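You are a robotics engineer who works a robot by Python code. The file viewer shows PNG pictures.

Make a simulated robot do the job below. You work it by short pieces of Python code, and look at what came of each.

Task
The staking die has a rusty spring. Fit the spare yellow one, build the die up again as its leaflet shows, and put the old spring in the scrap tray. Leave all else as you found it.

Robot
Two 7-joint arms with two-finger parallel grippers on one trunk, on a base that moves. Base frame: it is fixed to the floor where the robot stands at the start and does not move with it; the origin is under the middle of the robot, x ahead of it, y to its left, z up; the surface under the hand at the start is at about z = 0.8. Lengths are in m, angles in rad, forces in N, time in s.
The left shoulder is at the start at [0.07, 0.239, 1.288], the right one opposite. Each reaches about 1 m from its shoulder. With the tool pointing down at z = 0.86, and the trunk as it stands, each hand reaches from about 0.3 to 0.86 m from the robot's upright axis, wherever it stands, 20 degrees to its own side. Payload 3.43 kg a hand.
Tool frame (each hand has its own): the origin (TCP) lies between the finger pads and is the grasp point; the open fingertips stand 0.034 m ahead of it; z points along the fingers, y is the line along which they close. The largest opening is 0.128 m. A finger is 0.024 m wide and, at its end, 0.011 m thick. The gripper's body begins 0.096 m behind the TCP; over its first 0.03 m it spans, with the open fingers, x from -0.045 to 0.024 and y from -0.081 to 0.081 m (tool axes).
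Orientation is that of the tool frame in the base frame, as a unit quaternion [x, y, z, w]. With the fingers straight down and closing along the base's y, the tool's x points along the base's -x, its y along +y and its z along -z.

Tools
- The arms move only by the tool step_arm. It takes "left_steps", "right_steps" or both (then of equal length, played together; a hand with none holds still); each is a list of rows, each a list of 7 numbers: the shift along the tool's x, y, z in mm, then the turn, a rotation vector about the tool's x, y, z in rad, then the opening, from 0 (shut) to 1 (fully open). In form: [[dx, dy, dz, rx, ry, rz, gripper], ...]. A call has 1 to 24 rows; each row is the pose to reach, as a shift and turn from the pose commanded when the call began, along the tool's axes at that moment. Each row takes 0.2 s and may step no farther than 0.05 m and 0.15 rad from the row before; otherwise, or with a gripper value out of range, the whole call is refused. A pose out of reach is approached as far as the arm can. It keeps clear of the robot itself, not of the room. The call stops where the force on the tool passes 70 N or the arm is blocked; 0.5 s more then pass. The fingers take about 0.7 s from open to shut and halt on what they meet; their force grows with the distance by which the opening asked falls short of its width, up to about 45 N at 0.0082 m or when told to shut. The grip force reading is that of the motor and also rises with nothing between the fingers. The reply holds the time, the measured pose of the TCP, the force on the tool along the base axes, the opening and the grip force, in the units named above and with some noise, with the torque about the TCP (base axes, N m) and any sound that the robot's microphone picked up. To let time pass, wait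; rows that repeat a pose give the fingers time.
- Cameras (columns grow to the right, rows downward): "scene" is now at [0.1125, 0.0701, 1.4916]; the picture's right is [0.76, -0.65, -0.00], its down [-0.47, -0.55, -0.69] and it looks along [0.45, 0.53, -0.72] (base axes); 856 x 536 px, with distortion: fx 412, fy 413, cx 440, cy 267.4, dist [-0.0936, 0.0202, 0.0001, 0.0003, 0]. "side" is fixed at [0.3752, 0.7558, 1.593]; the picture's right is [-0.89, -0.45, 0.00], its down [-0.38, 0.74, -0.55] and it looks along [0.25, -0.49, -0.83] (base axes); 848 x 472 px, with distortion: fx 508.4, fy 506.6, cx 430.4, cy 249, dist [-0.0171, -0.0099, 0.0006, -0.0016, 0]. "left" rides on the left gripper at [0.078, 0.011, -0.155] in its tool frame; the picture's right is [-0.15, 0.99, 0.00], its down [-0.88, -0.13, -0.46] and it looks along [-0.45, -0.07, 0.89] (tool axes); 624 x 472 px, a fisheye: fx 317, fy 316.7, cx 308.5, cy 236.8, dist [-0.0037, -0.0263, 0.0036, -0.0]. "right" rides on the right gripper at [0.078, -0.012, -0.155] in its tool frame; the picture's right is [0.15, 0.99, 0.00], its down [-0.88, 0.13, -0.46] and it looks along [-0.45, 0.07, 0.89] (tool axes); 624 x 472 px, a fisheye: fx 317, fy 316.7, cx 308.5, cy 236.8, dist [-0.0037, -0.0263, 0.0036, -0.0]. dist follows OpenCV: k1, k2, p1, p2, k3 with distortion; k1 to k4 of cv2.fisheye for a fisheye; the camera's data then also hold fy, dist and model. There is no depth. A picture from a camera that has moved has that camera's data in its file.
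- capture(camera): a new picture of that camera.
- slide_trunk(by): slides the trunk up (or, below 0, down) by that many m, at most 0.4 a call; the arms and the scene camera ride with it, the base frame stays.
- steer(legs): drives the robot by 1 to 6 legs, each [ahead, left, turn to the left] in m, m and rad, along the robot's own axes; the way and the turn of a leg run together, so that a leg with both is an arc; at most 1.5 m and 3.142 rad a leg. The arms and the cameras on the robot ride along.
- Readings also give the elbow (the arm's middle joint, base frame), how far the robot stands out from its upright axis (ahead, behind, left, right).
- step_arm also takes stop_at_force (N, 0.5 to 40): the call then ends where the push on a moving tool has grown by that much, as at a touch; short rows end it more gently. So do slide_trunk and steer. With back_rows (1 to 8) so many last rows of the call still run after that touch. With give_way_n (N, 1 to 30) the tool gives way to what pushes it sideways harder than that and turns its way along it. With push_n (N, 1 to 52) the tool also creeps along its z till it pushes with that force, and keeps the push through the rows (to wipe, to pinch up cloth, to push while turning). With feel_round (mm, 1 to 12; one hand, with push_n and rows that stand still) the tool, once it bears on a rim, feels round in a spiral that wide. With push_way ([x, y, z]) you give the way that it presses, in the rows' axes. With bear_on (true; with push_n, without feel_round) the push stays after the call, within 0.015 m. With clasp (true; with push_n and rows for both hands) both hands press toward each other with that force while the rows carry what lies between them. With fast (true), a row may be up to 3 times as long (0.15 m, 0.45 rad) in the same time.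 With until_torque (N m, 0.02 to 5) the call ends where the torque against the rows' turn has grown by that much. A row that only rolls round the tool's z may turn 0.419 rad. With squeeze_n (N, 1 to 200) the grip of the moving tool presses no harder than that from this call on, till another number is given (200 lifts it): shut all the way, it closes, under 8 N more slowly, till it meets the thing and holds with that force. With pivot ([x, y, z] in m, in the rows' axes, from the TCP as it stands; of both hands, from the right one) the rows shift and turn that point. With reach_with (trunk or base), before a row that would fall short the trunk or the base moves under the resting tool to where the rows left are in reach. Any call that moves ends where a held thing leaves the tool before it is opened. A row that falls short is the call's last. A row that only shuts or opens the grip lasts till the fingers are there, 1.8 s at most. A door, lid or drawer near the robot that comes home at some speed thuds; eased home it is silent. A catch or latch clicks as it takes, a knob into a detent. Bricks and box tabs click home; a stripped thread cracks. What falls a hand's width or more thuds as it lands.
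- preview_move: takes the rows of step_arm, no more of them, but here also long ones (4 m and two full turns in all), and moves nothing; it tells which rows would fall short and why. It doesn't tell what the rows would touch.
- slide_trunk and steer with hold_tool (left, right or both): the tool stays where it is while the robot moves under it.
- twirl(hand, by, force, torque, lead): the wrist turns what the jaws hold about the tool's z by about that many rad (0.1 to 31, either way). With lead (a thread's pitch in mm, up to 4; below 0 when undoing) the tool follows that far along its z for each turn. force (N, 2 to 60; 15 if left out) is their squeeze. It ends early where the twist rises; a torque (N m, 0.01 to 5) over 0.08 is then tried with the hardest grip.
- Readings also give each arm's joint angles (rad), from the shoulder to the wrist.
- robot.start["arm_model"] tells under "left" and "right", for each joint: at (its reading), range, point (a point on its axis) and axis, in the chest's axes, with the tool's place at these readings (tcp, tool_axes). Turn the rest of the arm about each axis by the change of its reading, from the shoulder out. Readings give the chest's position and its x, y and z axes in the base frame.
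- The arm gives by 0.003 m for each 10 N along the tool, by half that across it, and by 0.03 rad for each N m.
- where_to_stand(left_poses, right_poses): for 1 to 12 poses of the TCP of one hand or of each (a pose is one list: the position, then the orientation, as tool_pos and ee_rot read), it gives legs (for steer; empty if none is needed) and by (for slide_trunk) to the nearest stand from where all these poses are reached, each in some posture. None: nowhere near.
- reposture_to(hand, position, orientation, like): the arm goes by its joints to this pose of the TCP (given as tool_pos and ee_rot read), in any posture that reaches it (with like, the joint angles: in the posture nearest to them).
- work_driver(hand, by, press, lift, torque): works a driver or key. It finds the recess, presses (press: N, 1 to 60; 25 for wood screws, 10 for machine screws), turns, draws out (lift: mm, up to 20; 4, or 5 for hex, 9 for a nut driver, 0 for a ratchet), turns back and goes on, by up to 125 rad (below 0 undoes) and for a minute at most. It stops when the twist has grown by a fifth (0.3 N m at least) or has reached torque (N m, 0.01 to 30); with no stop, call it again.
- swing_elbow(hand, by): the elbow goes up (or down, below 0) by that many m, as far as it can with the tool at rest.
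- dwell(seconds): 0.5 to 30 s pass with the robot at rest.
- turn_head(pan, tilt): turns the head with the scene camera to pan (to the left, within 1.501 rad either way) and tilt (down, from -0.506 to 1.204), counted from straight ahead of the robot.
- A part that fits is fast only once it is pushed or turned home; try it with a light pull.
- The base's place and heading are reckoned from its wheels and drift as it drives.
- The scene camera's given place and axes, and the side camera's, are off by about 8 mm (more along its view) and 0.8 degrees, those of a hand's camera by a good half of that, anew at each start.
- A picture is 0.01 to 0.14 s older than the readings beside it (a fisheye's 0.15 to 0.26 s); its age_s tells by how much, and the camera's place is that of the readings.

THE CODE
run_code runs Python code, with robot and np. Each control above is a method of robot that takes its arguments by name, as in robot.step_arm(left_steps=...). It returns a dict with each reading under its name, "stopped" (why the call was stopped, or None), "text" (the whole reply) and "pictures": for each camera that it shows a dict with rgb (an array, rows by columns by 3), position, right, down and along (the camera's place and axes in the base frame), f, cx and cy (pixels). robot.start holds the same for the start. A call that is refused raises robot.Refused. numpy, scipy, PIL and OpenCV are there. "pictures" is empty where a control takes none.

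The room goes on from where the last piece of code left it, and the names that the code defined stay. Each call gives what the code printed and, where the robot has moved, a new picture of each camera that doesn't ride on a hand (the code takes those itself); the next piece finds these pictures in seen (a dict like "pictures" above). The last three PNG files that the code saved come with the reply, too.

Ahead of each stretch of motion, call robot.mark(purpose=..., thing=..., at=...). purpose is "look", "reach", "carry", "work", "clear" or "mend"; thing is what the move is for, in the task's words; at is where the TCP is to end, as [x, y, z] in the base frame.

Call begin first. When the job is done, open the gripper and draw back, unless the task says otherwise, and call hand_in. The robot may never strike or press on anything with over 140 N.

Request:
begin()

```text
The code runs in /workdir/runs/start0.
clock: 0.0
left_tool_pos: [0.4156, 0.5123, 0.9936]
left_ee_rot: [-0.001, 1.0, 0.0, 0.0]
left_ft_force: [-0.1, 0.0, 0.0]
left_moment: [0.0, 0.03, 0.01]
left_opening: 0.1282
left_finger_force: 0.0
left_joint angles: [0.117, 1.426, -0.164, 2.117, 1.422, -1.607, 0.565]
left_elbow: [0.108, 0.6621, 1.2297]
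right_tool_pos: [0.6329, 0.0683, 0.9714]
right_ee_rot: [0.0, 1.0, 0.0, 0.0]
right_ft_force: [0.0, -0.1, 0.6]
right_moment: [0.05, -0.03, 0.01]
right_opening: 0.1276
right_finger_force: 0.0
right_joint angles: [1.072, -0.024, -0.974, 1.344, 0.892, -1.963, 1.072]
right_elbow: [0.4533, -0.2021, 1.1013]
trunk travel left (down, up): [-0.768, 0.172]
robot x, y, heading: [-0.0004, -0.0015, -0.002]
stands out: [0.687, 0.299, 0.744, 0.306]
chest position: [0.0047, 0.0041, 1.288]
chest axes: [[1.0, 0.0, -0.0035], [0.0, 1.0, -0.0024], [0.0035, 0.0024, 1.0]]
head pan, tilt: [0.859, 0.801]
at 0 s; pictures: scene, side
```

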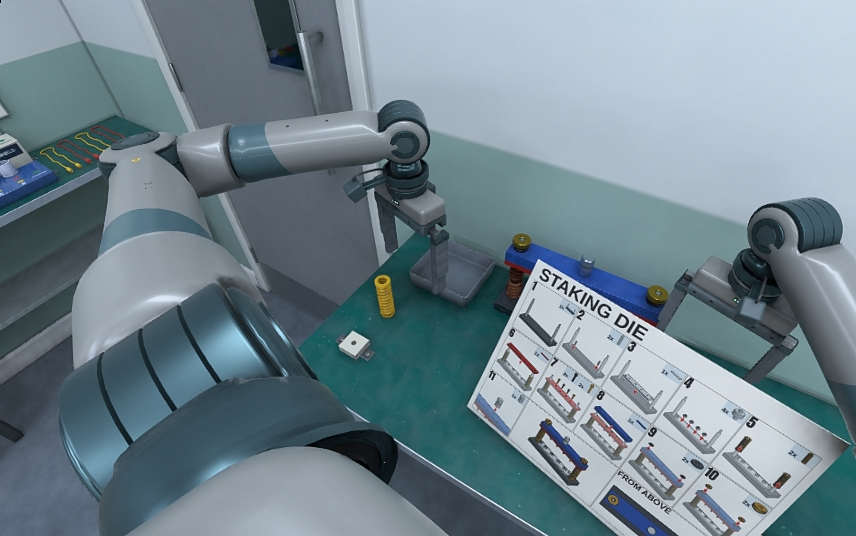

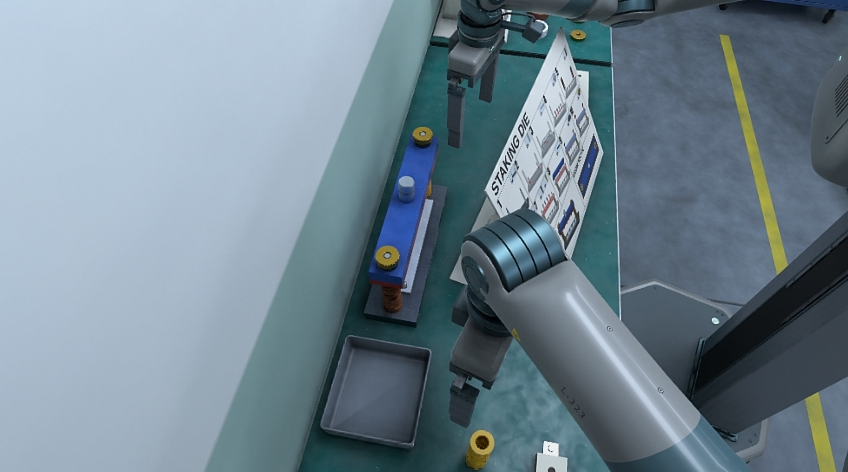

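```python
from PIL import Image
import cv2
print(robot.start.keys())
P={}
for c in ['scene','side','left','right']:
    r=robot.capture(camera=c)
    p=r['pictures'][c]; P[c]=p
    print(c,{k:v for k,v in p.items() if k!='rgb'})
    Image.fromarray(p['rgb']).save(f'{c}0.png')
def crop(p,box,s,name):
    im=Image.fromarray(p['rgb'] if isinstance(p,dict) else p).crop(box)
    im.resize((int(im.width*s),int(im.height*s)),Image.LANCZOS).save(name)
crop(P['scene'],(455,230,856,536),3.5,'c1.png')
print(robot.start['arm_model'])
```

```text
dict_keys(['stopped', 'text', 'clock', 'left_tool_pos', 'left_ee_rot', 'left_ft_force', 'left_moment', 'left_opening', 'left_finger_force', 'left_joint angles', 'left_elbow', 'right_tool_pos', 'right_ee_rot', 'right_ft_force', 'right_moment', 'right_opening', 'right_finger_force', 'right_joint angles', 'right_elbow', 'trunk travel left (down, up)', 'robot x, y, heading', 'stands out', 'chest position', 'chest axes', 'head pan, tilt', 'pictures', 'arm_model'])
scene {'position': array([0.1125, 0.0701, 1.4916]), 'right': array([ 0.7575, -0.6528, -0.0011]), 'down': array([-0.4714, -0.5459, -0.6926]), 'along': array([ 0.4515,  0.5252, -0.7213]), 'f': 412.0, 'cx': 440.0, 'cy': 267.4, 'fy': 413.0, 'dist': array([-0.0936,  0.0202,  0.0001,  0.0003,  0.    ]), 'model': 'radial', 'age_s': 0.1}
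side {'position': array([0.3752, 0.7558, 1.593 ]), 'right': array([-0.8911, -0.4538,  0.    ]), 'down': array([-0.3779,  0.7421, -0.5536]), 'along': array([ 0.2512, -0.4933, -0.8328]), 'f': 508.4, 'cx': 430.4, 'cy': 249.0, 'fy': 506.6, 'dist': array([-0.0171, -0.0099,  0.0006, -0.0016,  0.    ]), 'model': 'radial', 'age_s': 0.106}
left {'position': array([0.3377, 0.5246, 1.1492]), 'right': array([ 1.467e-01,  9.892e-01, -8.000e-04]), 'down': array([ 0.8813, -0.1303,  0.4542]), 'along': array([ 0.4492, -0.0674, -0.8909]), 'f': 317.0, 'cx': 308.5, 'cy': 236.8, 'fy': 316.7, 'dist': array([-0.0037, -0.0263,  0.0036, -0.    ]), 'model': 'fisheye', 'age_s': 0.205}
right {'position': array([0.5557, 0.0573, 1.1256]), 'right': array([-1.469e-01,  9.891e-01, -2.000e-04]), 'down': array([0.8809, 0.131 , 0.455 ]), 'along': array([ 0.45  ,  0.0667, -0.8906]), 'f': 317.0, 'cx': 308.5, 'cy': 236.8, 'fy': 316.7, 'dist': array([-0.0037, -0.0263,  0.0036, -0.    ]), 'model': 'fisheye', 'age_s': 0.214}
{'left': {'at': [0.11746, 1.42593, -0.16354, 2.11778, 1.42244, -1.60675, 0.56479], 'range': [[-1.15192, 2.96706], [-0.40143, 2.56563], [-2.56563, 2.56563], [0.03491, 2.51327], [-2.86234, 2.86234], [-2.00713, 2.00713], [-3.00197, 3.00197]], 'point': [[0.0655, 0.1602, 0.001], [0.0655, 0.2364, 0.0011], [0.0678, 0.3636, -0.017], [0.1056, 0.6597, -0.0606], [0.214, 0.6293, -0.0611], [0.4072, 0.5069, -0.0523], [0.4075, 0.5071, -0.1073]], 'axis': [[0.0, -1.0, -0.0024], [0.9927, -0.0003, 0.1207], [-0.0174, -0.9899, 0.141], [-0.0438, -0.1401, -0.9892], [-0.8441, 0.5348, -0.0384], [-0.535, -0.8448, -0.006], [-0.0053, -0.0037, 1.0]], 'slides': [False, False, False, False, False, False, False], 'tcp': [0.4084, 0.5078, -0.2883], 'tool_axes': [[-1.0, -0.0003, -0.0053], [-0.0003, 1.0, 0.0037], [0.0053, 0.0037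, -1.0]]}, 'right': {'at': [1.07233, -0.02531, -0.97337, 1.34478, 0.89117, -1.9628, 1.07198], 'range': [[-1.15192, 2.96706], [-0.40143, 2.56563], [-2.56563, 2.56563], [0.03491, 2.51327], [-2.86234, 2.86234], [-2.00713, 2.00713], [-3.00197, 3.00197]], 'point': [[0.0655, -0.1663, 0.0002], [0.0656, -0.2425, 0.0], [0.1786, -0.2391, -0.061], [0.4505, -0.2042, -0.1869], [0.524, -0.1222, -0.164], [0.6247, 0.0633, -0.0753], [0.625, 0.0635, -0.1303]], 'axis': [[0.0, -1.0, -0.0024], [-0.4751, 0.0021, -0.8799], [0.8797, 0.0264, -0.4749], [0.4053, -0.564, 0.7195], [0.4397, 0.8103, 0.3875], [0.8782, -0.4783, 0.0038], [0.0062, 0.0033, -1.0]], 'slides': [False, False, False, False, False, False, False], 'tcp': [0.6261, 0.0641, -0.3113], 'tool_axes': [[-1.0, -0.0001, -0.0062], [-0.0001, 1.0, 0.0033], [0.0062, 0.0033, -1.0]]}}
at 0 s; pictures: left0.png, right0.png, c1.png
```

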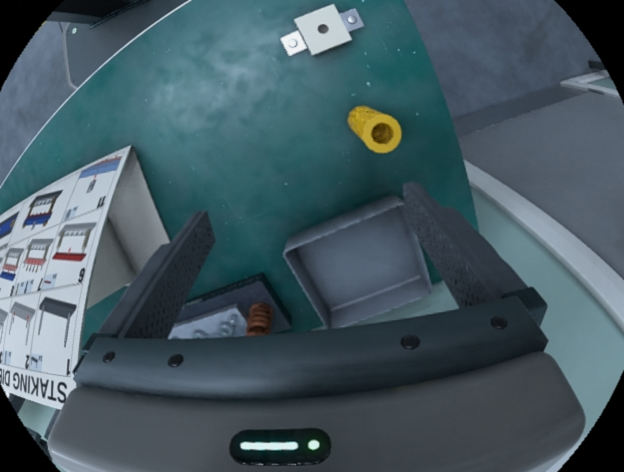

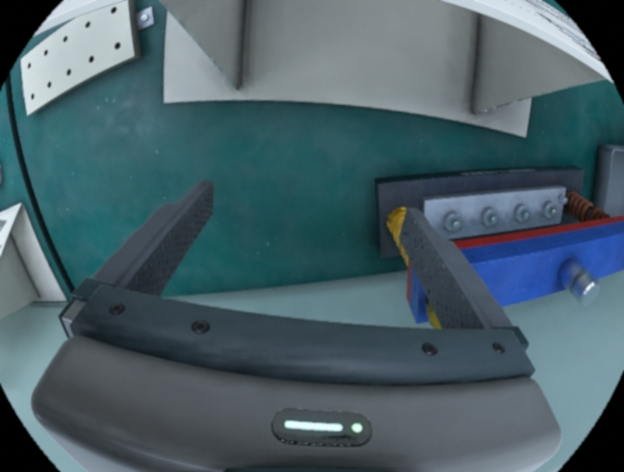

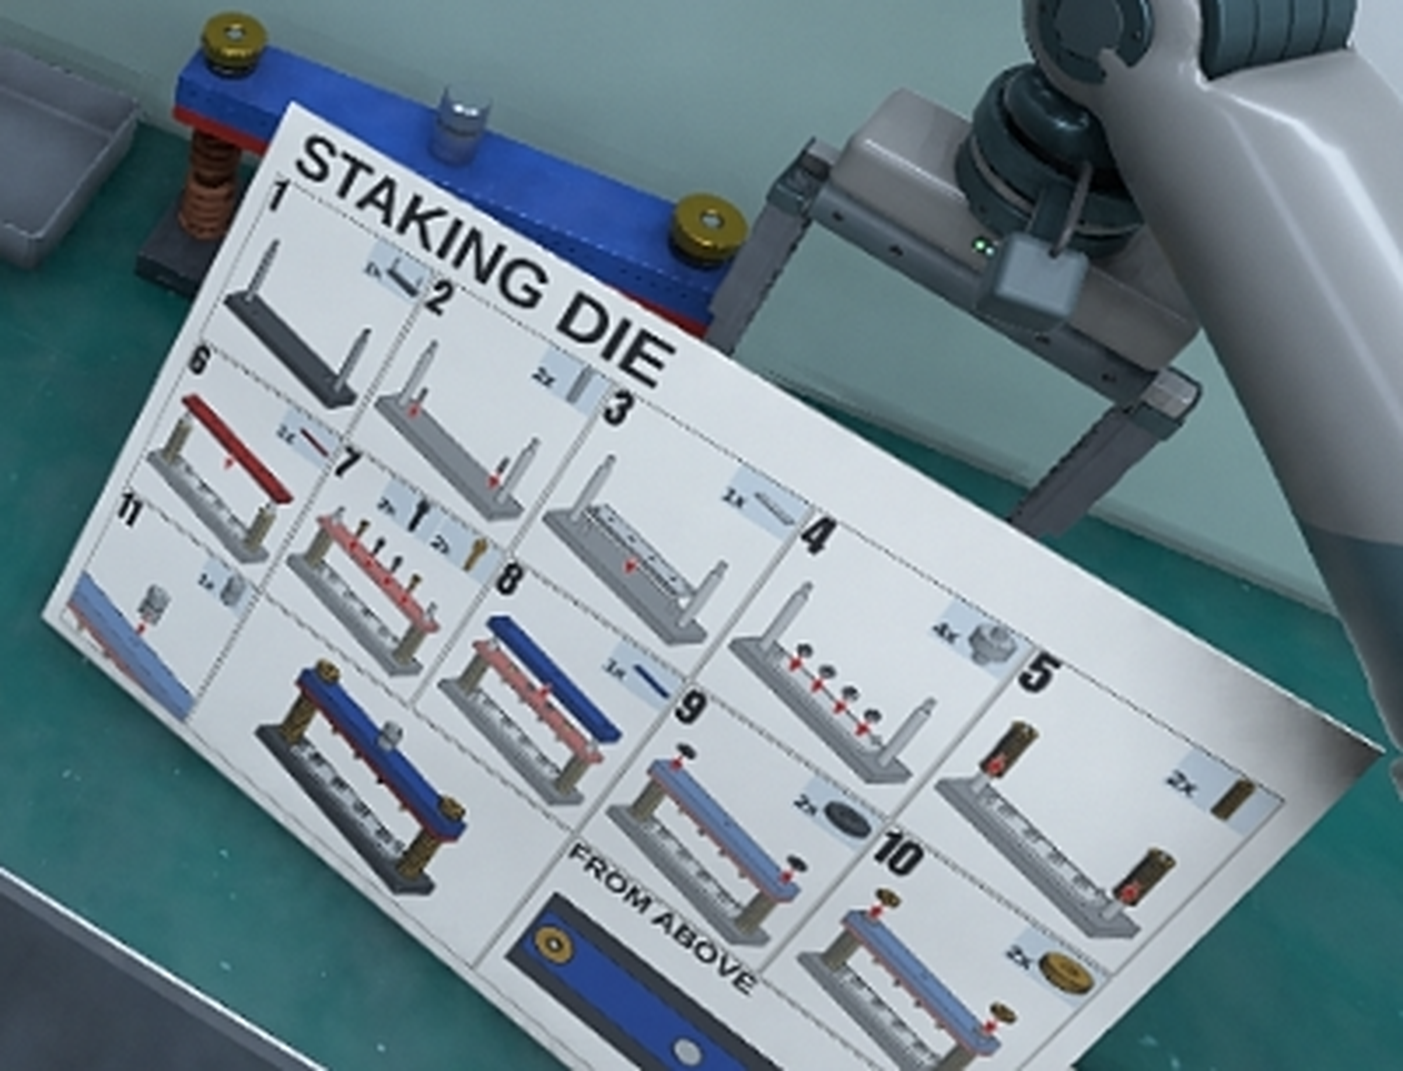

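```python
def avg(c,n=8):
    a=[]
    for i in range(n):
        p=robot.capture(camera=c)['pictures'][c]; a.append(p['rgb'].astype(np.float32))
    p=dict(p); p['rgb']=np.clip(np.mean(a,0)+.5,0,255).astype(np.uint8)
    return p
S0=avg('scene',10); D0=avg('side',10); R0=avg('right',6); L0=avg('left',6)
crop(D0,(340,110,470,340),6,'c1.png')
crop(R0,(360,140,624,350),5,'c2.png')
crop(S0,(470,340,720,536),6,'c3.png')
print(robot.capture(camera='side')['text'])
```

```text
taken
at 0 s; pictures: c1.png, c2.png, c3.png
```

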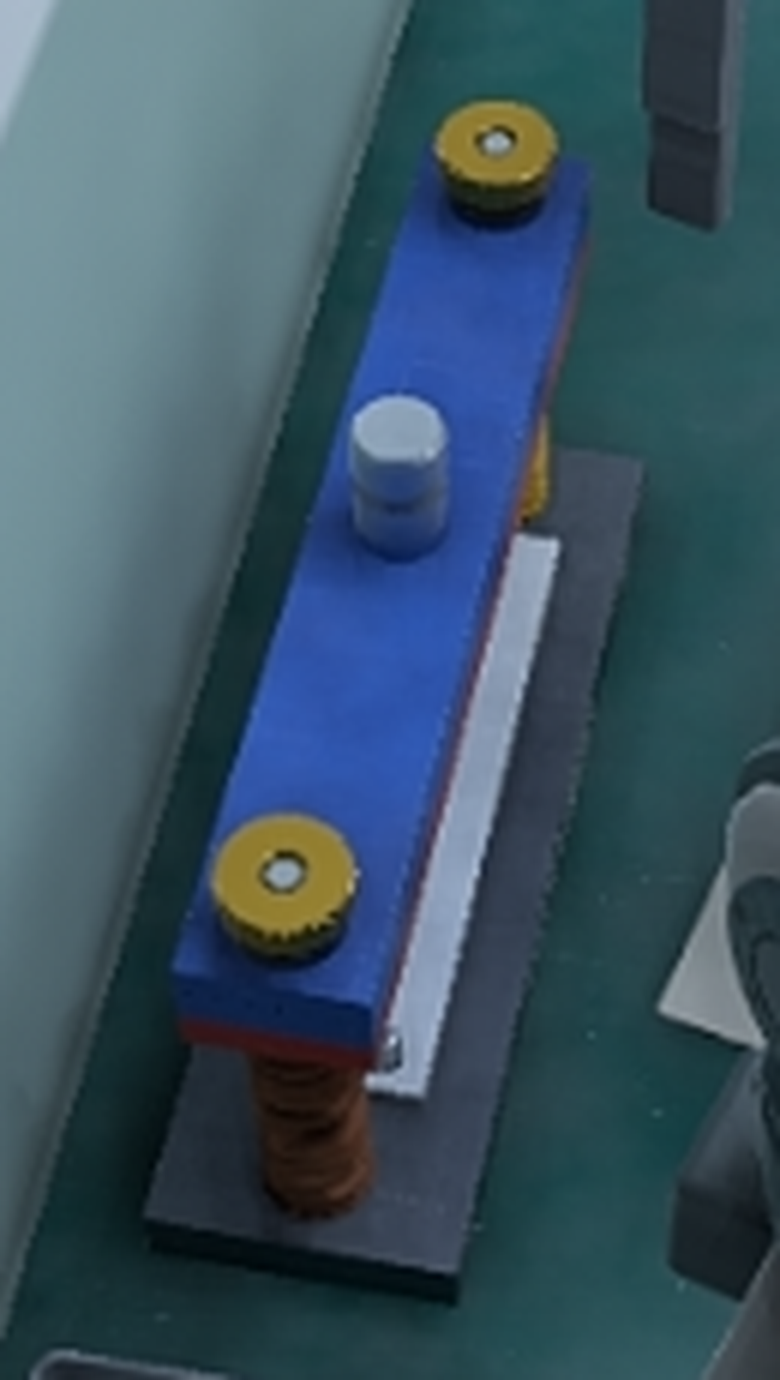

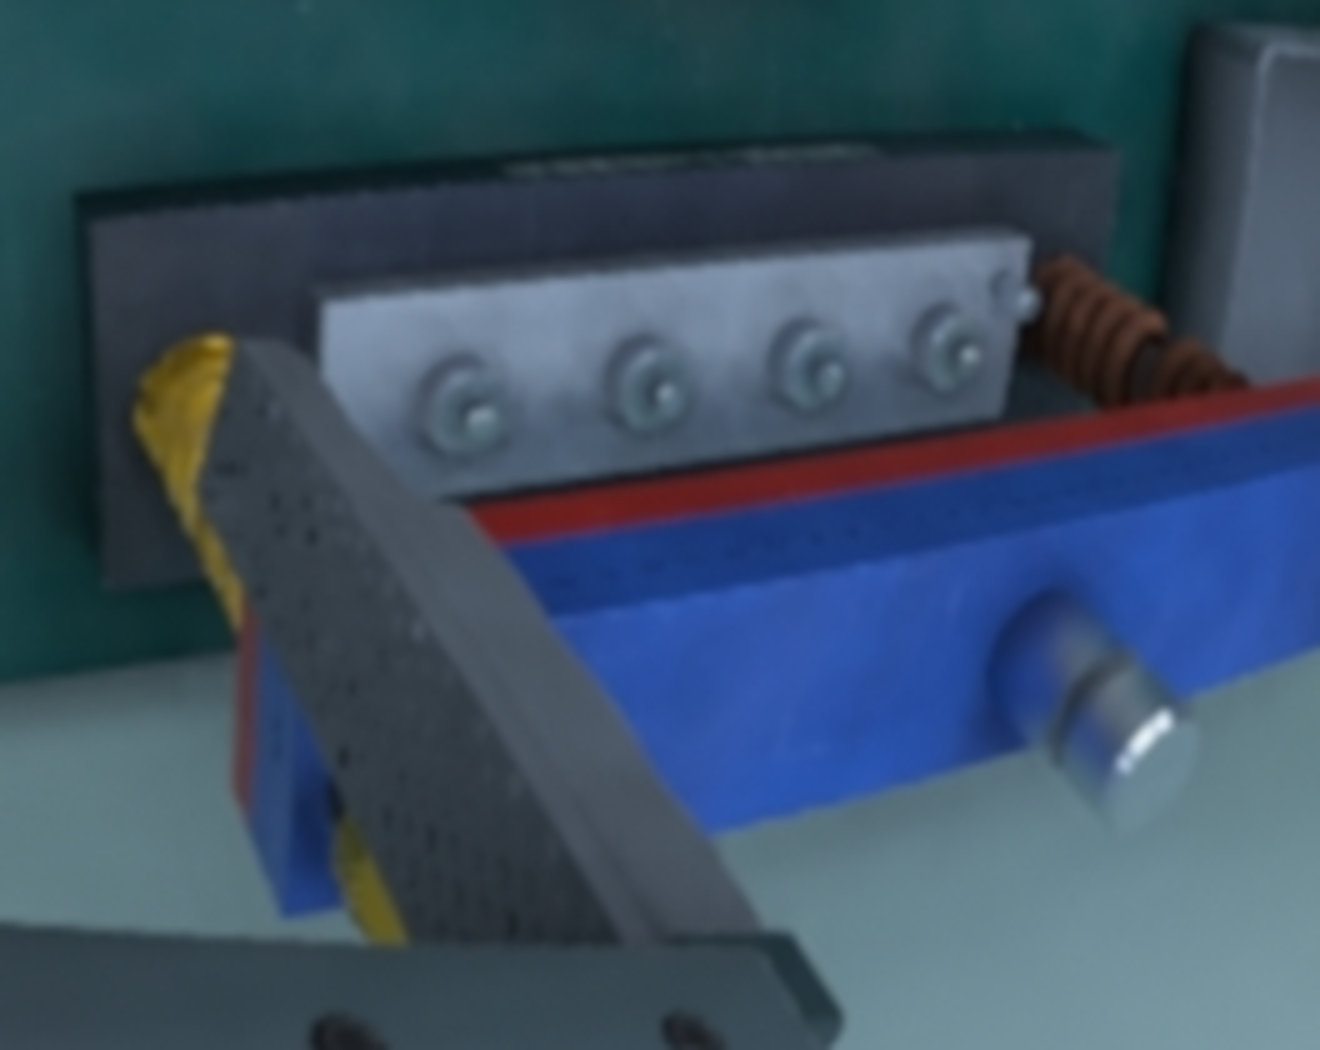

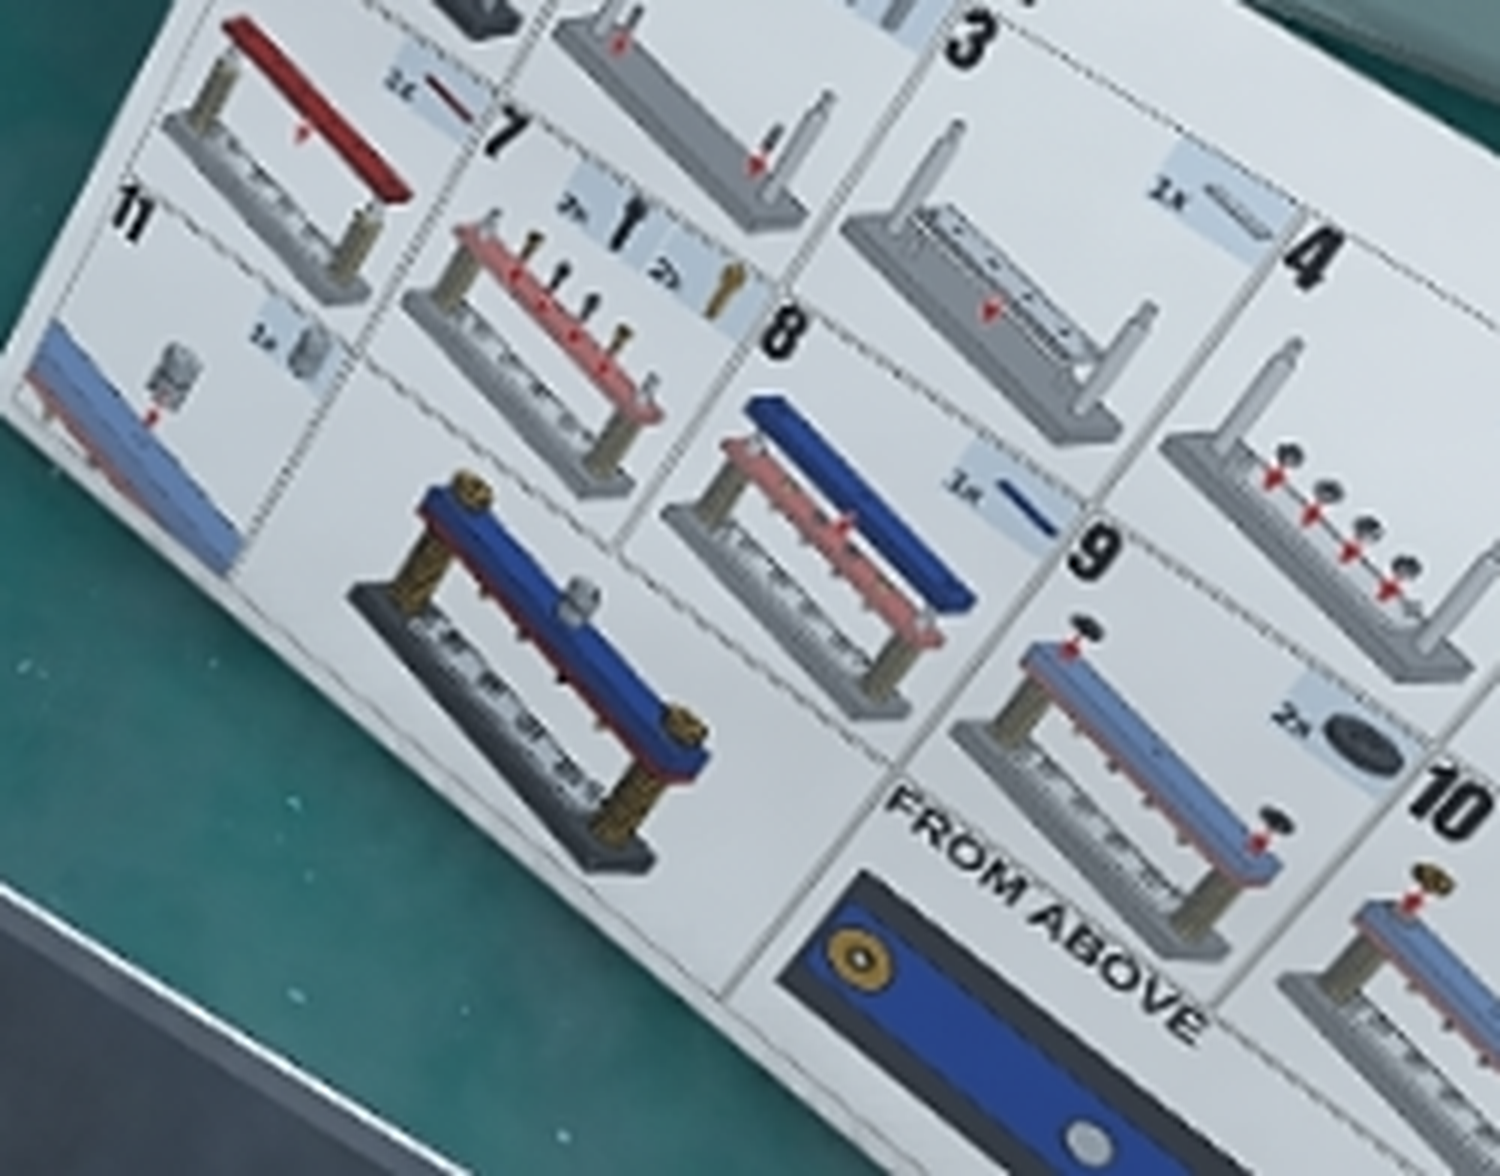

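```python
from scipy.spatial.transform import Rotation as Rot
from scipy.optimize import least_squares
def Kof(p): return np.array([[p['f'],0,p['cx']],[0,p['fy'],p['cy']],[0,0,1.]])
def Rof(p):
    R=np.array([p['right'],p['down'],p['along']]).T
    u,s,v=np.linalg.svd(R); return u@v
def ray(p,uv):
    a=np.array(uv,float).reshape(-1,1,2)
    if p['model']=='fisheye': n=cv2.fisheye.undistortPoints(a,Kof(p),np.array(p['dist'],float))
    else: n=cv2.undistortPointsIter(a,Kof(p),np.array(p['dist'],float),None,None,(cv2.TERM_CRITERIA_COUNT,50,0))
    n=n.reshape(-1,2); d=np.c_[n,np.ones(len(n))]@Rof(p).T
    d/=np.linalg.norm(d,axis=1,keepdims=True)
    return d[0] if np.ndim(uv)==1 else d
def proj(p,X):
    X=np.array(X,float); one=X.ndim==1
    c=(X.reshape(-1,3)-p['position'])@Rof(p)
    if p['model']=='fisheye':
        r=np.hypot(c[:,0],c[:,1]); th=np.arctan2(r,c[:,2]); k=p['dist']
        td=th*(1+k[0]*th**2+k[1]*th**4+k[2]*th**6+k[3]*th**8)
        s=td/np.maximum(r,1e-12)
        uv=np.c_[p['f']*c[:,0]*s+p['cx'],p['fy']*c[:,1]*s+p['cy']]
    else:
        uv=cv2.projectPoints(c.reshape(-1,1,3),np.zeros(3),np.zeros(3),Kof(p),np.array(p['dist'],float))[0].reshape(-1,2)
    return uv[0] if one else uv
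def onz(p,uv,z):
    d=ray(p,uv); return p['position']+d*((z-p['position'][2])/d[...,2])[...,None] if d.ndim>1 else p['position']+d*(z-p['position'][2])/d[2]
def tri(*obs):
    A=np.zeros((3,3));b=np.zeros(3)
    for p,uv in obs:
        d=ray(p,uv);M=np.eye(3)-np.outer(d,d);A+=M;b+=M@p['position']
    X=np.linalg.solve(A,b)
    return X,[np.round(proj(p,X)-np.array(uv),1) for p,uv in obs]
def uc(box,s,x,y): return (box[0]+(x+.5)/s-.5, box[1]+(y+.5)/s-.5)
np.set_printoptions(precision=4,suppress=True)
bs=(455,230,856,536); bd=(340,110,470,340); br=(360,140,624,350)
print('nutL',tri((S0,uc(bs,3.5,234,33)),(D0,uc(bd,6,283,872))))
print('nutR',tri((S0,uc(bs,3.5,711,220)),(D0,uc(bd,6,496,142))))
print('shank',tri((S0,uc(bs,3.5,466,97)),(D0,uc(bd,6,398,428)),(R0,uc(br,5,1145,775))))
print('base corner LF',tri((S0,uc(bs,3.5,190,282)),(D0,uc(bd,6,460,1272)),(R0,uc(br,5,1118,150))))
print('base corner RF',tri((D0,uc(bd,6,645,460)),(R0,uc(br,5,92,220))))
crop(S0,(330,215,560,375),6,'c1.png')
crop(L0,(150,170,460,350),4.5,'c2.png')
crop(D0,(300,300,600,472),4.5,'c3.png')
```

```text
nutL (array([0.6209, 0.4164, 0.9528]), [array([ 0.4, -0.2]), array([0.3, 0.5])])
nutR (array([0.6921, 0.1658, 0.9584]), [array([-0.4,  0.2]), array([-0.2, -0.4])])
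shank (array([0.6466, 0.2952, 0.9862]), [array([-2.5, -3.8]), array([ 3.6, -0.5]), array([-6.9,  1. ])])
base corner LF (array([0.5653, 0.4131, 0.8094]), [array([-12.7,  -9.1]), array([ 6. , -9.9]), array([-13.8,   1.2])])
base corner RF (array([0.6453, 0.1439, 0.8132]), [array([1.8, 0.9]), array([-0.3,  3.8])])
at 0 s; pictures: c1.png, c2.png, c3.png
```

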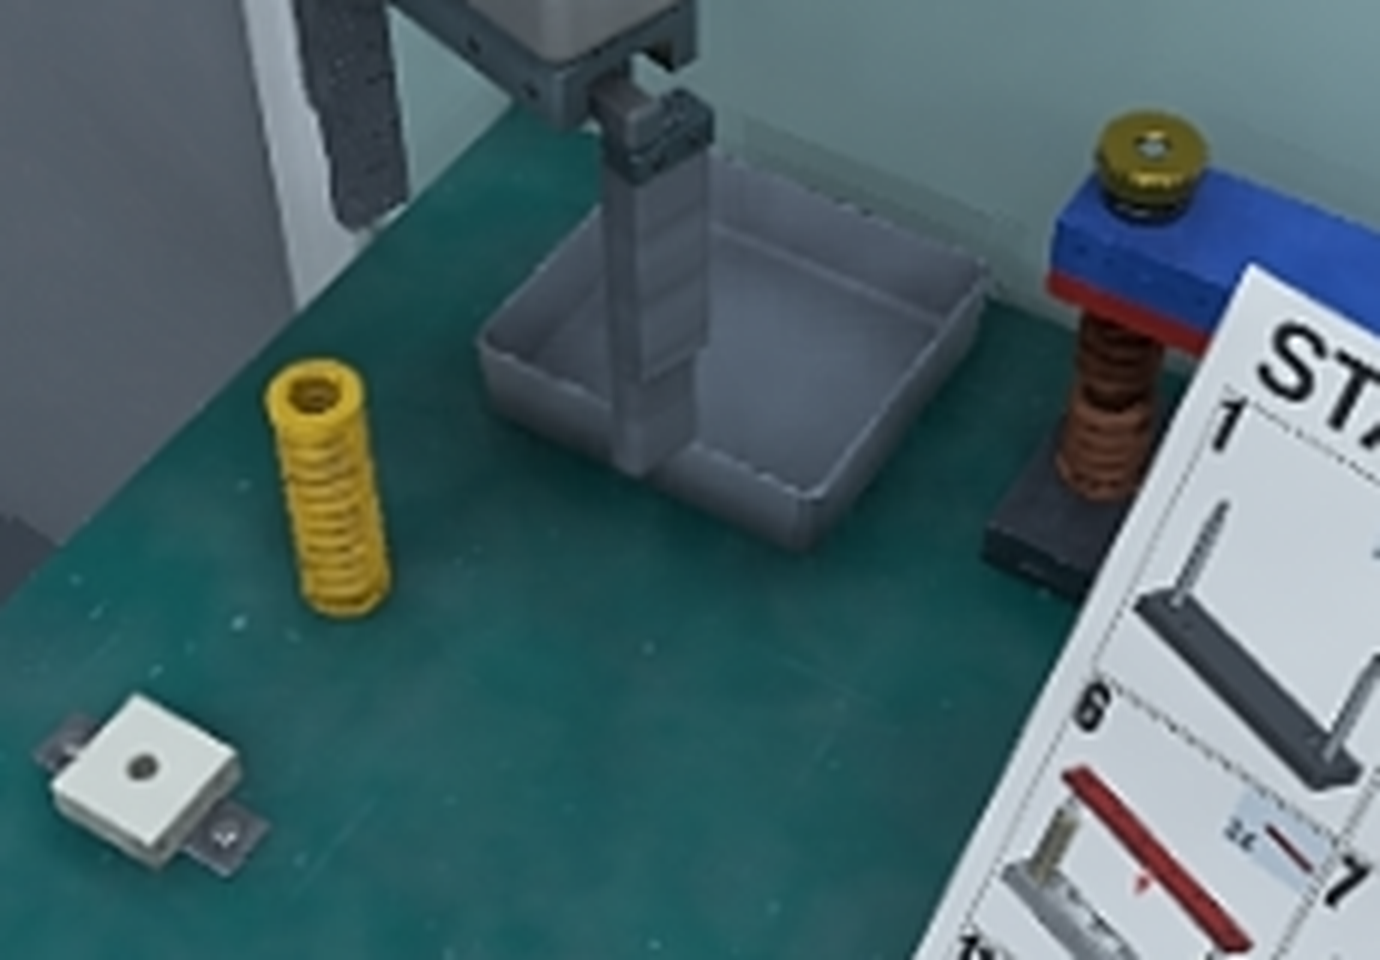

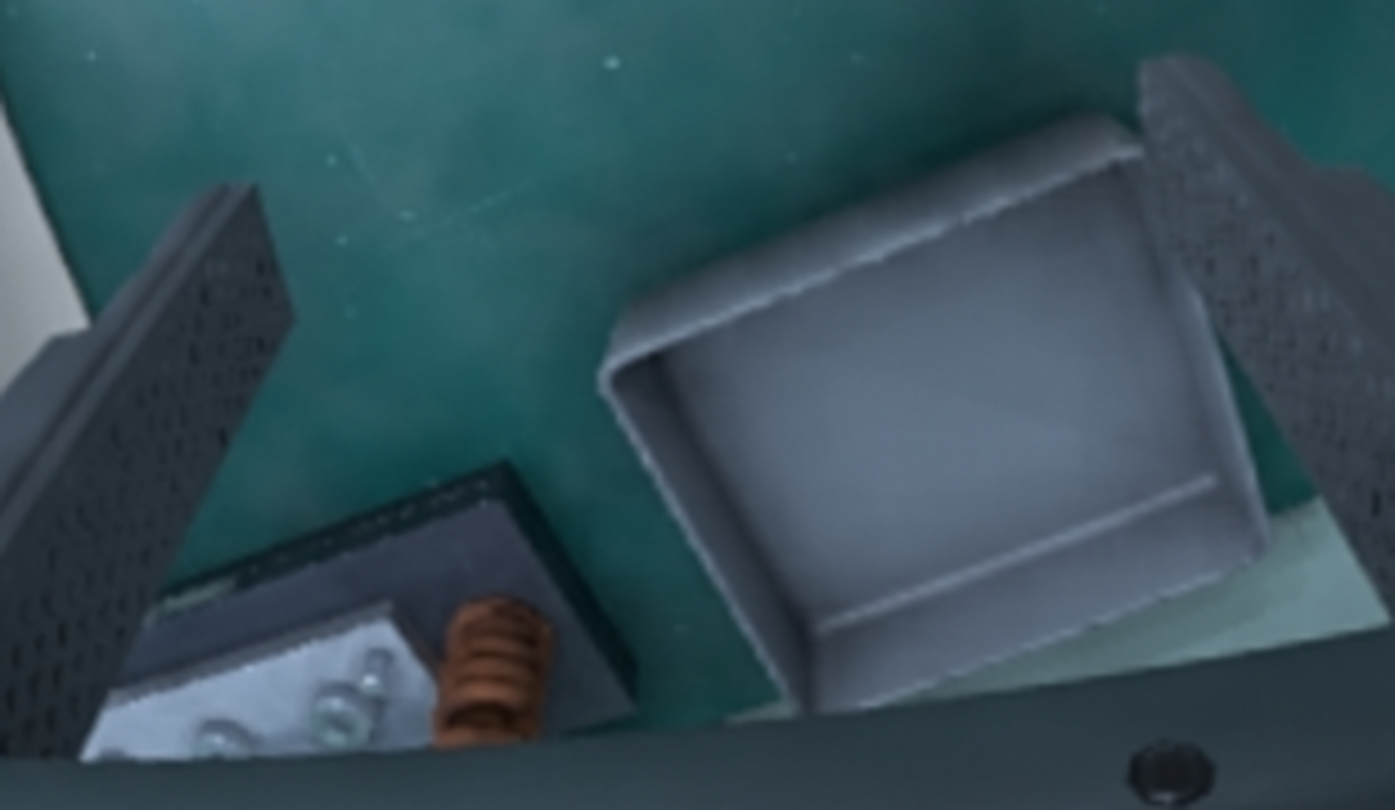

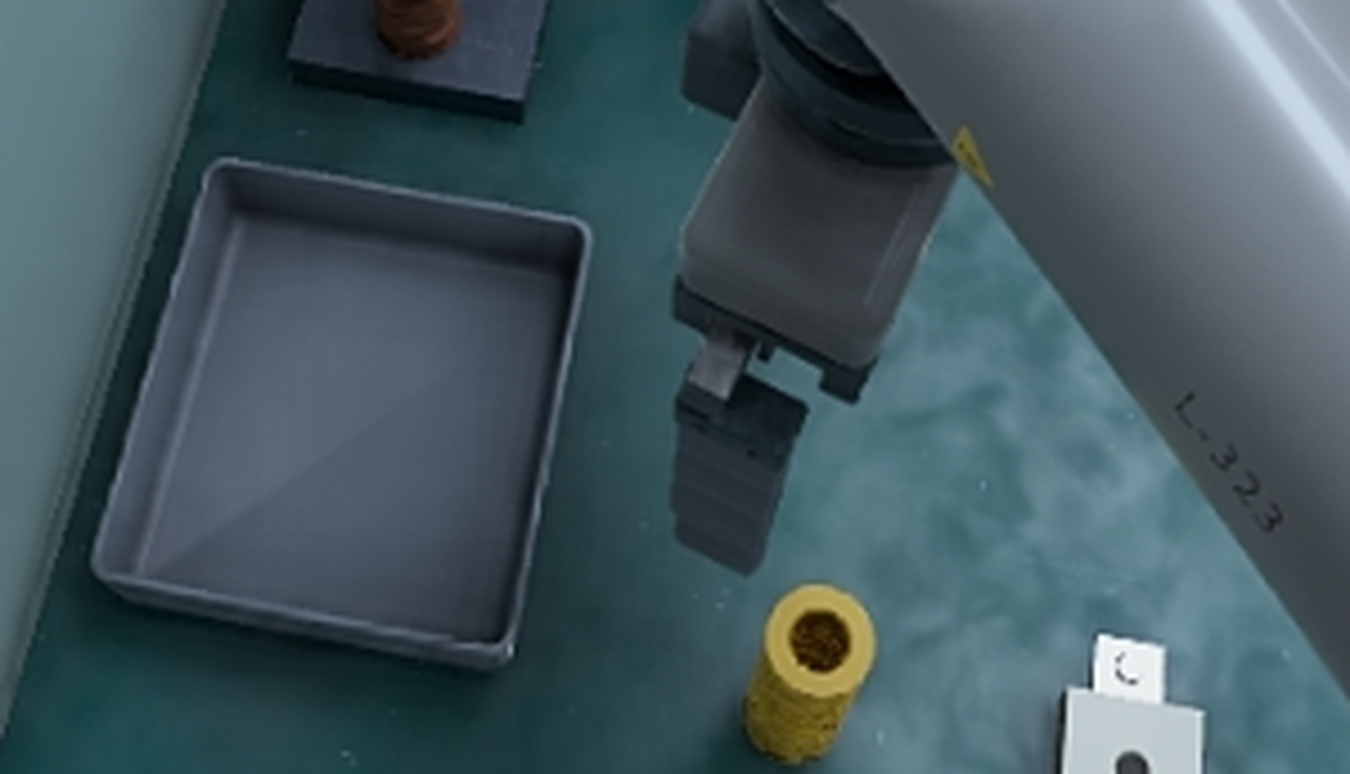

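```python
print('leaf TL',tri((S0,uc(bs,3.5,291,101)),(D0,(484.5,190))))
print('leaf TR',tri((S0,uc(bs,3.5,1385,750)),(D0,(562,26))))
print('leaf BL',tri((S0,uc(bs,3.5,42,615)),(L0,(131,146))))
b1=(330,215,560,375);b2=(150,170,460,350);b3=(300,300,600,472)
print('spring top',tri((S0,uc(b1,6,315,395)),(D0,uc(b3,4.5,820,640)),(L0,(381.5,132))))
print('block hole',tri((S0,uc(b1,6,143,767)),(D0,uc(b3,4.5,1131,768)),(L0,(323,28.5))))
print('tray FR',tri((S0,uc(b1,6,808,497)),(D0,uc(b3,4.5,588,222)),(L0,uc(b2,4.5,604,375))))
print('tray FL',tri((S0,uc(b1,6,480,345)),(D0,uc(b3,4.5,510,648))))
print('tray BR',tri((S0,uc(b1,6,985,266)),(D0,uc(b3,4.5,212,162))))
print('tray BL',tri((L0,uc(b2,4.5,1262,545)),(D0,uc(b3,4.5,96,575))))
print('base LF bottom',tri((S0,uc(b1,6,1095,598)),(D0,uc(b3,4.5,522,121))))
print('base LF top',tri((S0,uc(b1,6,983,530)),(D0,uc(b3,4.5,524,98)),(L0,uc(b2,4.5,497,497)),(R0,uc(br,5,1118,150))))
print('speck',tri((S0,uc(b1,6,238,622)),(L0,(368,84))))
for uv in [(620,290),(617,200),(612,60)]: print('edge side',onz(D0,uv,0.8))
for uv in [(400,442),(470,493),(520,527)]: print('edge scene',onz(S0,uv,0.8))
for uv in [(300,465),(349,301),(408,110),(430,45)]: print('wall side',onz(D0,uv,0.8))
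for uv in [(130,298),(300,285),(400,271)]: print('wall right',onz(R0,uv,0.8))
for uv in [(165,102),(527,136)]: print('leaf foot',onz(R0,uv,0.8))
print('leaf foot',onz(D0,(450,278),0.8), onz(D0,(589,71),0.8))
for uv in [(28,115),(138,57),(20,58)]: print('rack',onz(R0,uv,0.82))
# top-down maps
def topmap(p,z,x0=0.2,x1=0.9,y0=-0.3,y1=0.75,s=1200):
    xs=np.arange(x1,x0,-1/s); ys=np.arange(y1,y0,-1/s)
    Y,X=np.meshgrid(ys,xs); pts=np.c_[X.ravel(),Y.ravel(),np.full(X.size,z)]
    uv=proj(p,pts).astype(np.float32)
    im=cv2.remap(p['rgb'],uv[:,0].reshape(X.shape),uv[:,1].reshape(X.shape),cv2.INTER_CUBIC)
    return im,xs,ys
def grid(im,xs,ys,st=0.1):
    im=im.copy()
    for x in np.arange(np.ceil(xs[-1]/st)*st,xs[0],st):
        r=int(np.argmin(abs(xs-x))); cv2.line(im,(0,r),(im.shape[1],r),(255,255,0),1); cv2.putText(im,f'{x:.2f}',(2,r-2),0,0.5,(255,255,0))
    for y in np.arange(np.ceil(ys[-1]/st)*st,ys[0],st):
        c=int(np.argmin(abs(ys-y))); cv2.line(im,(c,0),(c,im.shape[0]),(255,255,0),1); cv2.putText(im,f'{y:.2f}',(c+2,12),0,0.5,(255,255,0))
    return im
Image.fromarray(grid(*topmap(D0,0.8))).save('c1.png')
Image.fromarray(grid(*topmap(S0,0.8))).save('c2.png')
Image.fromarray(grid(*topmap(R0,0.8))).save('c3.png')
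```

```text
leaf TL (array([0.5171, 0.3099, 1.0472]), [array([ 0.2, -0.1]), array([0.2, 0.3])])
leaf TR (array([ 0.5494, -0.1137,  1.054 ]), [array([-4. ,  1.6]), array([-0.7, -2.3])])
leaf BL (array([0.3613, 0.2907, 0.7873]), [array([-1.6,  0.8]), array([-0.3,  2.5])])
spring top (array([0.3875, 0.5791, 0.8659]), [array([-2.2, -0.4]), array([-1.1,  0.9]), array([-4.9,  3. ])])
block hole (array([0.2779, 0.5469, 0.7821]), [array([-3.9, -0. ]), array([ 1. , -0.1]), array([-2.2,  6.8])])
tray FR (array([0.5234, 0.4663, 0.8091]), [array([ 0.6, -0.8]), array([-0.3, -0.8]), array([ 0.2, -2.6])])
tray FL (array([0.4806, 0.6091, 0.7995]), [array([-0.9,  0.3]), array([-0.9, -1.2])])
tray BR (array([0.6576, 0.5082, 0.8047]), [array([ 0.3, -0.2]), array([0.3, 0.4])])
tray BL (array([0.6101, 0.6537, 0.8179]), [array([ 0.7, -1. ]), array([-0.3, -1.1])])
base LF bottom (array([0.5957, 0.4036, 0.7357]), [array([-6.8,  3. ]), array([-5. , -7.7])])
base LF top (array([0.5606, 0.4277, 0.8113]), [array([-3.6, -5.2]), array([ 4.7, -2.1]), array([ 0.3, -0.7]), array([-6.4,  1.1])])
speck (array([0.3465, 0.593 , 0.757 ]), [array([-2.8,  0.2]), array([-2.1,  4.4])])
edge side [0.2729 0.2109 0.8   ]
edge side [0.3338 0.0098 0.8   ]
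edge side [ 0.467  -0.4319  0.8   ]
edge scene [0.2304 0.3109 0.8   ]
edge scene [0.264  0.1758 0.8   ]
edge scene [0.2869 0.0914 0.8   ]
wall side [0.6114 0.7119 0.8   ]
wall side [0.6917 0.4487 0.8   ]
wall side [ 0.8346 -0.0333  0.8   ]
wall side [ 0.9018 -0.2768  0.8   ]
wall right [ 0.8606 -0.166   0.8   ]
wall right [0.7894 0.0811 0.8   ]
wall right [0.7513 0.2032 0.8   ]
leaf foot [ 0.5826 -0.0938  0.8   ]
leaf foot [0.5452 0.3239 0.8   ]
leaf foot [0.5543 0.3262 0.8   ] [ 0.5058 -0.3622  0.8   ]
rack [ 0.5872 -0.3082  0.82  ]
rack [ 0.532  -0.1219  0.82  ]
rack [ 0.5025 -0.338   0.82  ]
at 0 s; pictures: c1.png, c2.png, c3.png
```

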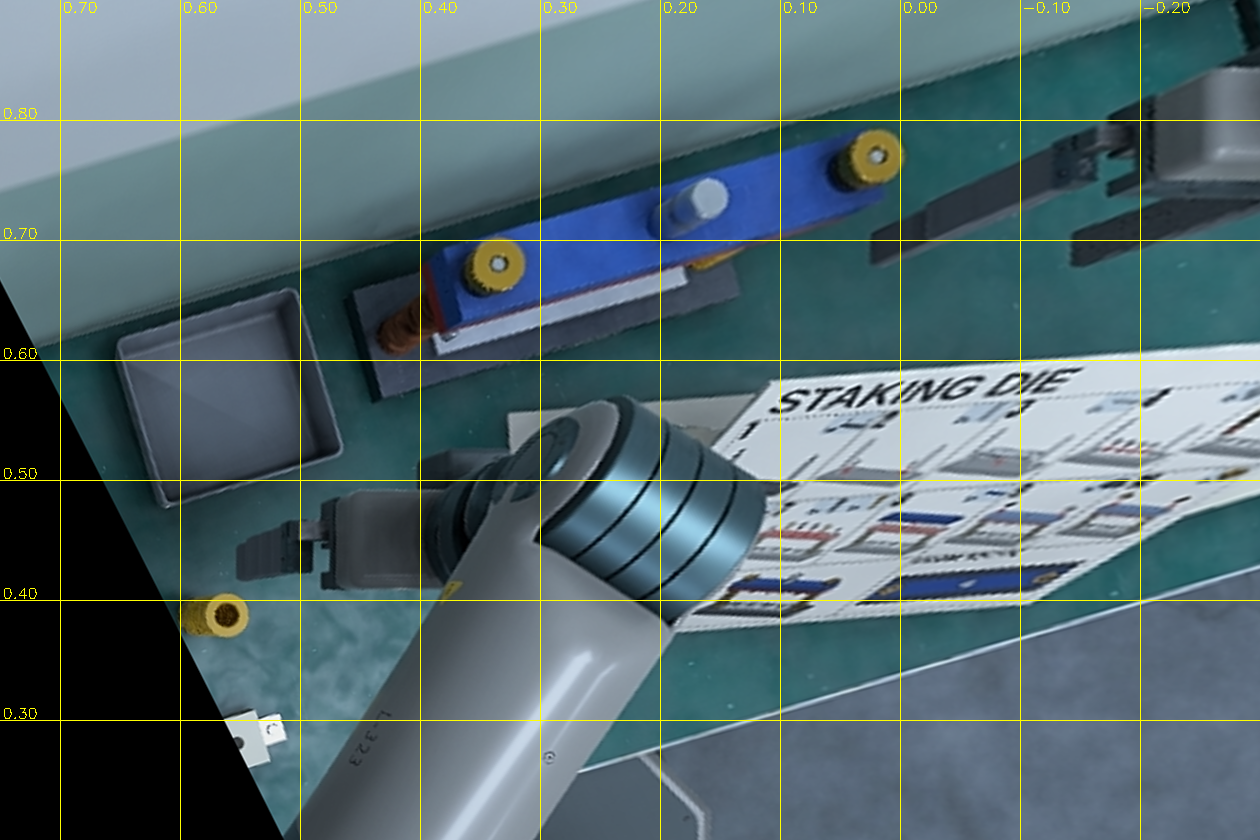

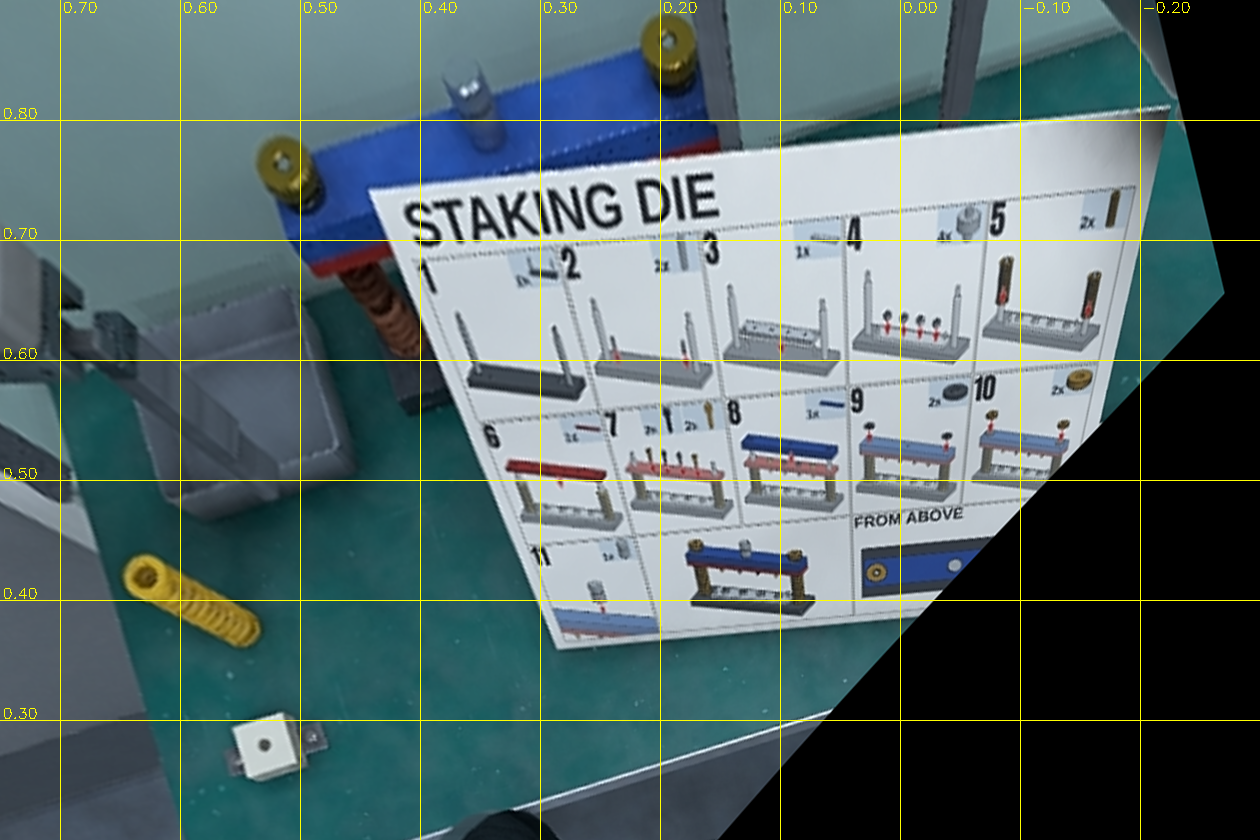

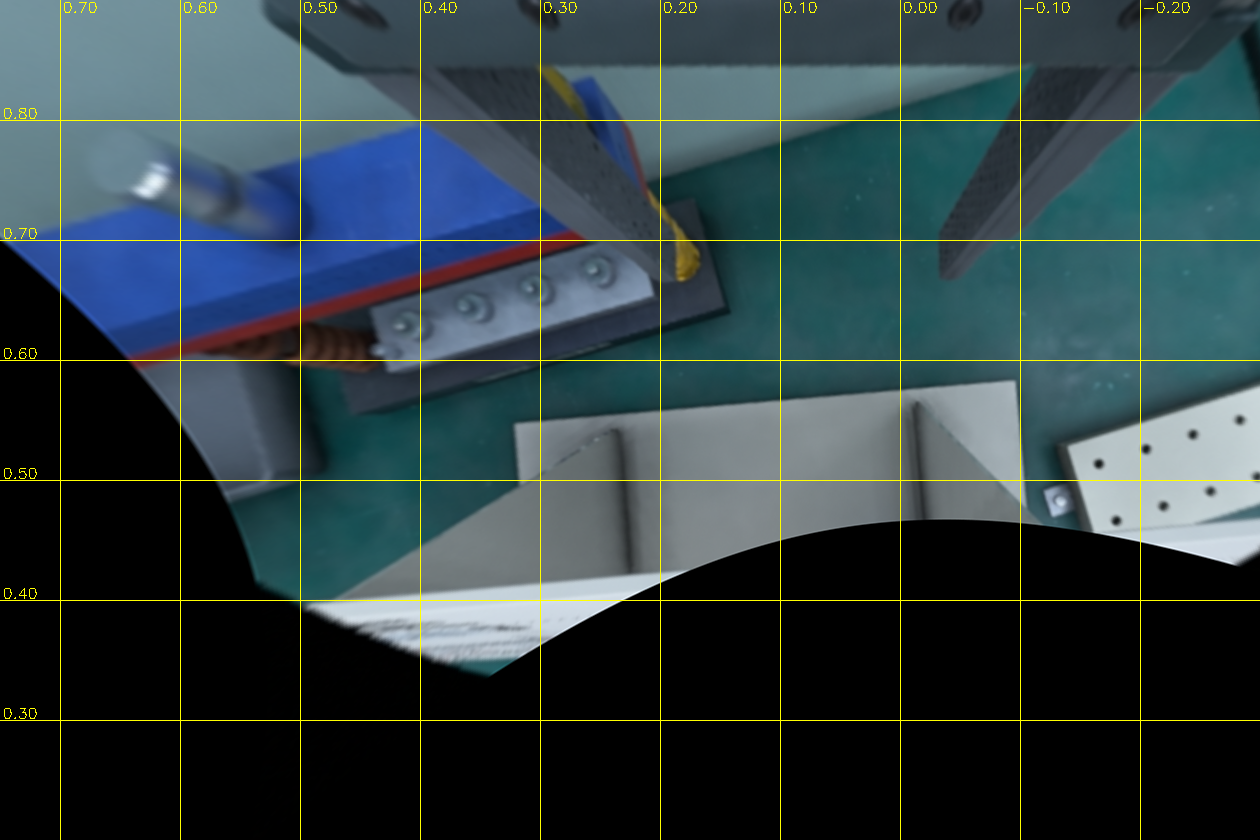

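```python
crop(D0,(260,250,400,472),6,'c1.png')
crop(S0,(640,190,856,400),6,'c2.png')
crop(D0,(400,0,630,170),6,'c3.png')
```

```text
at 0 s; pictures: c1.png, c2.png, c3.png
```

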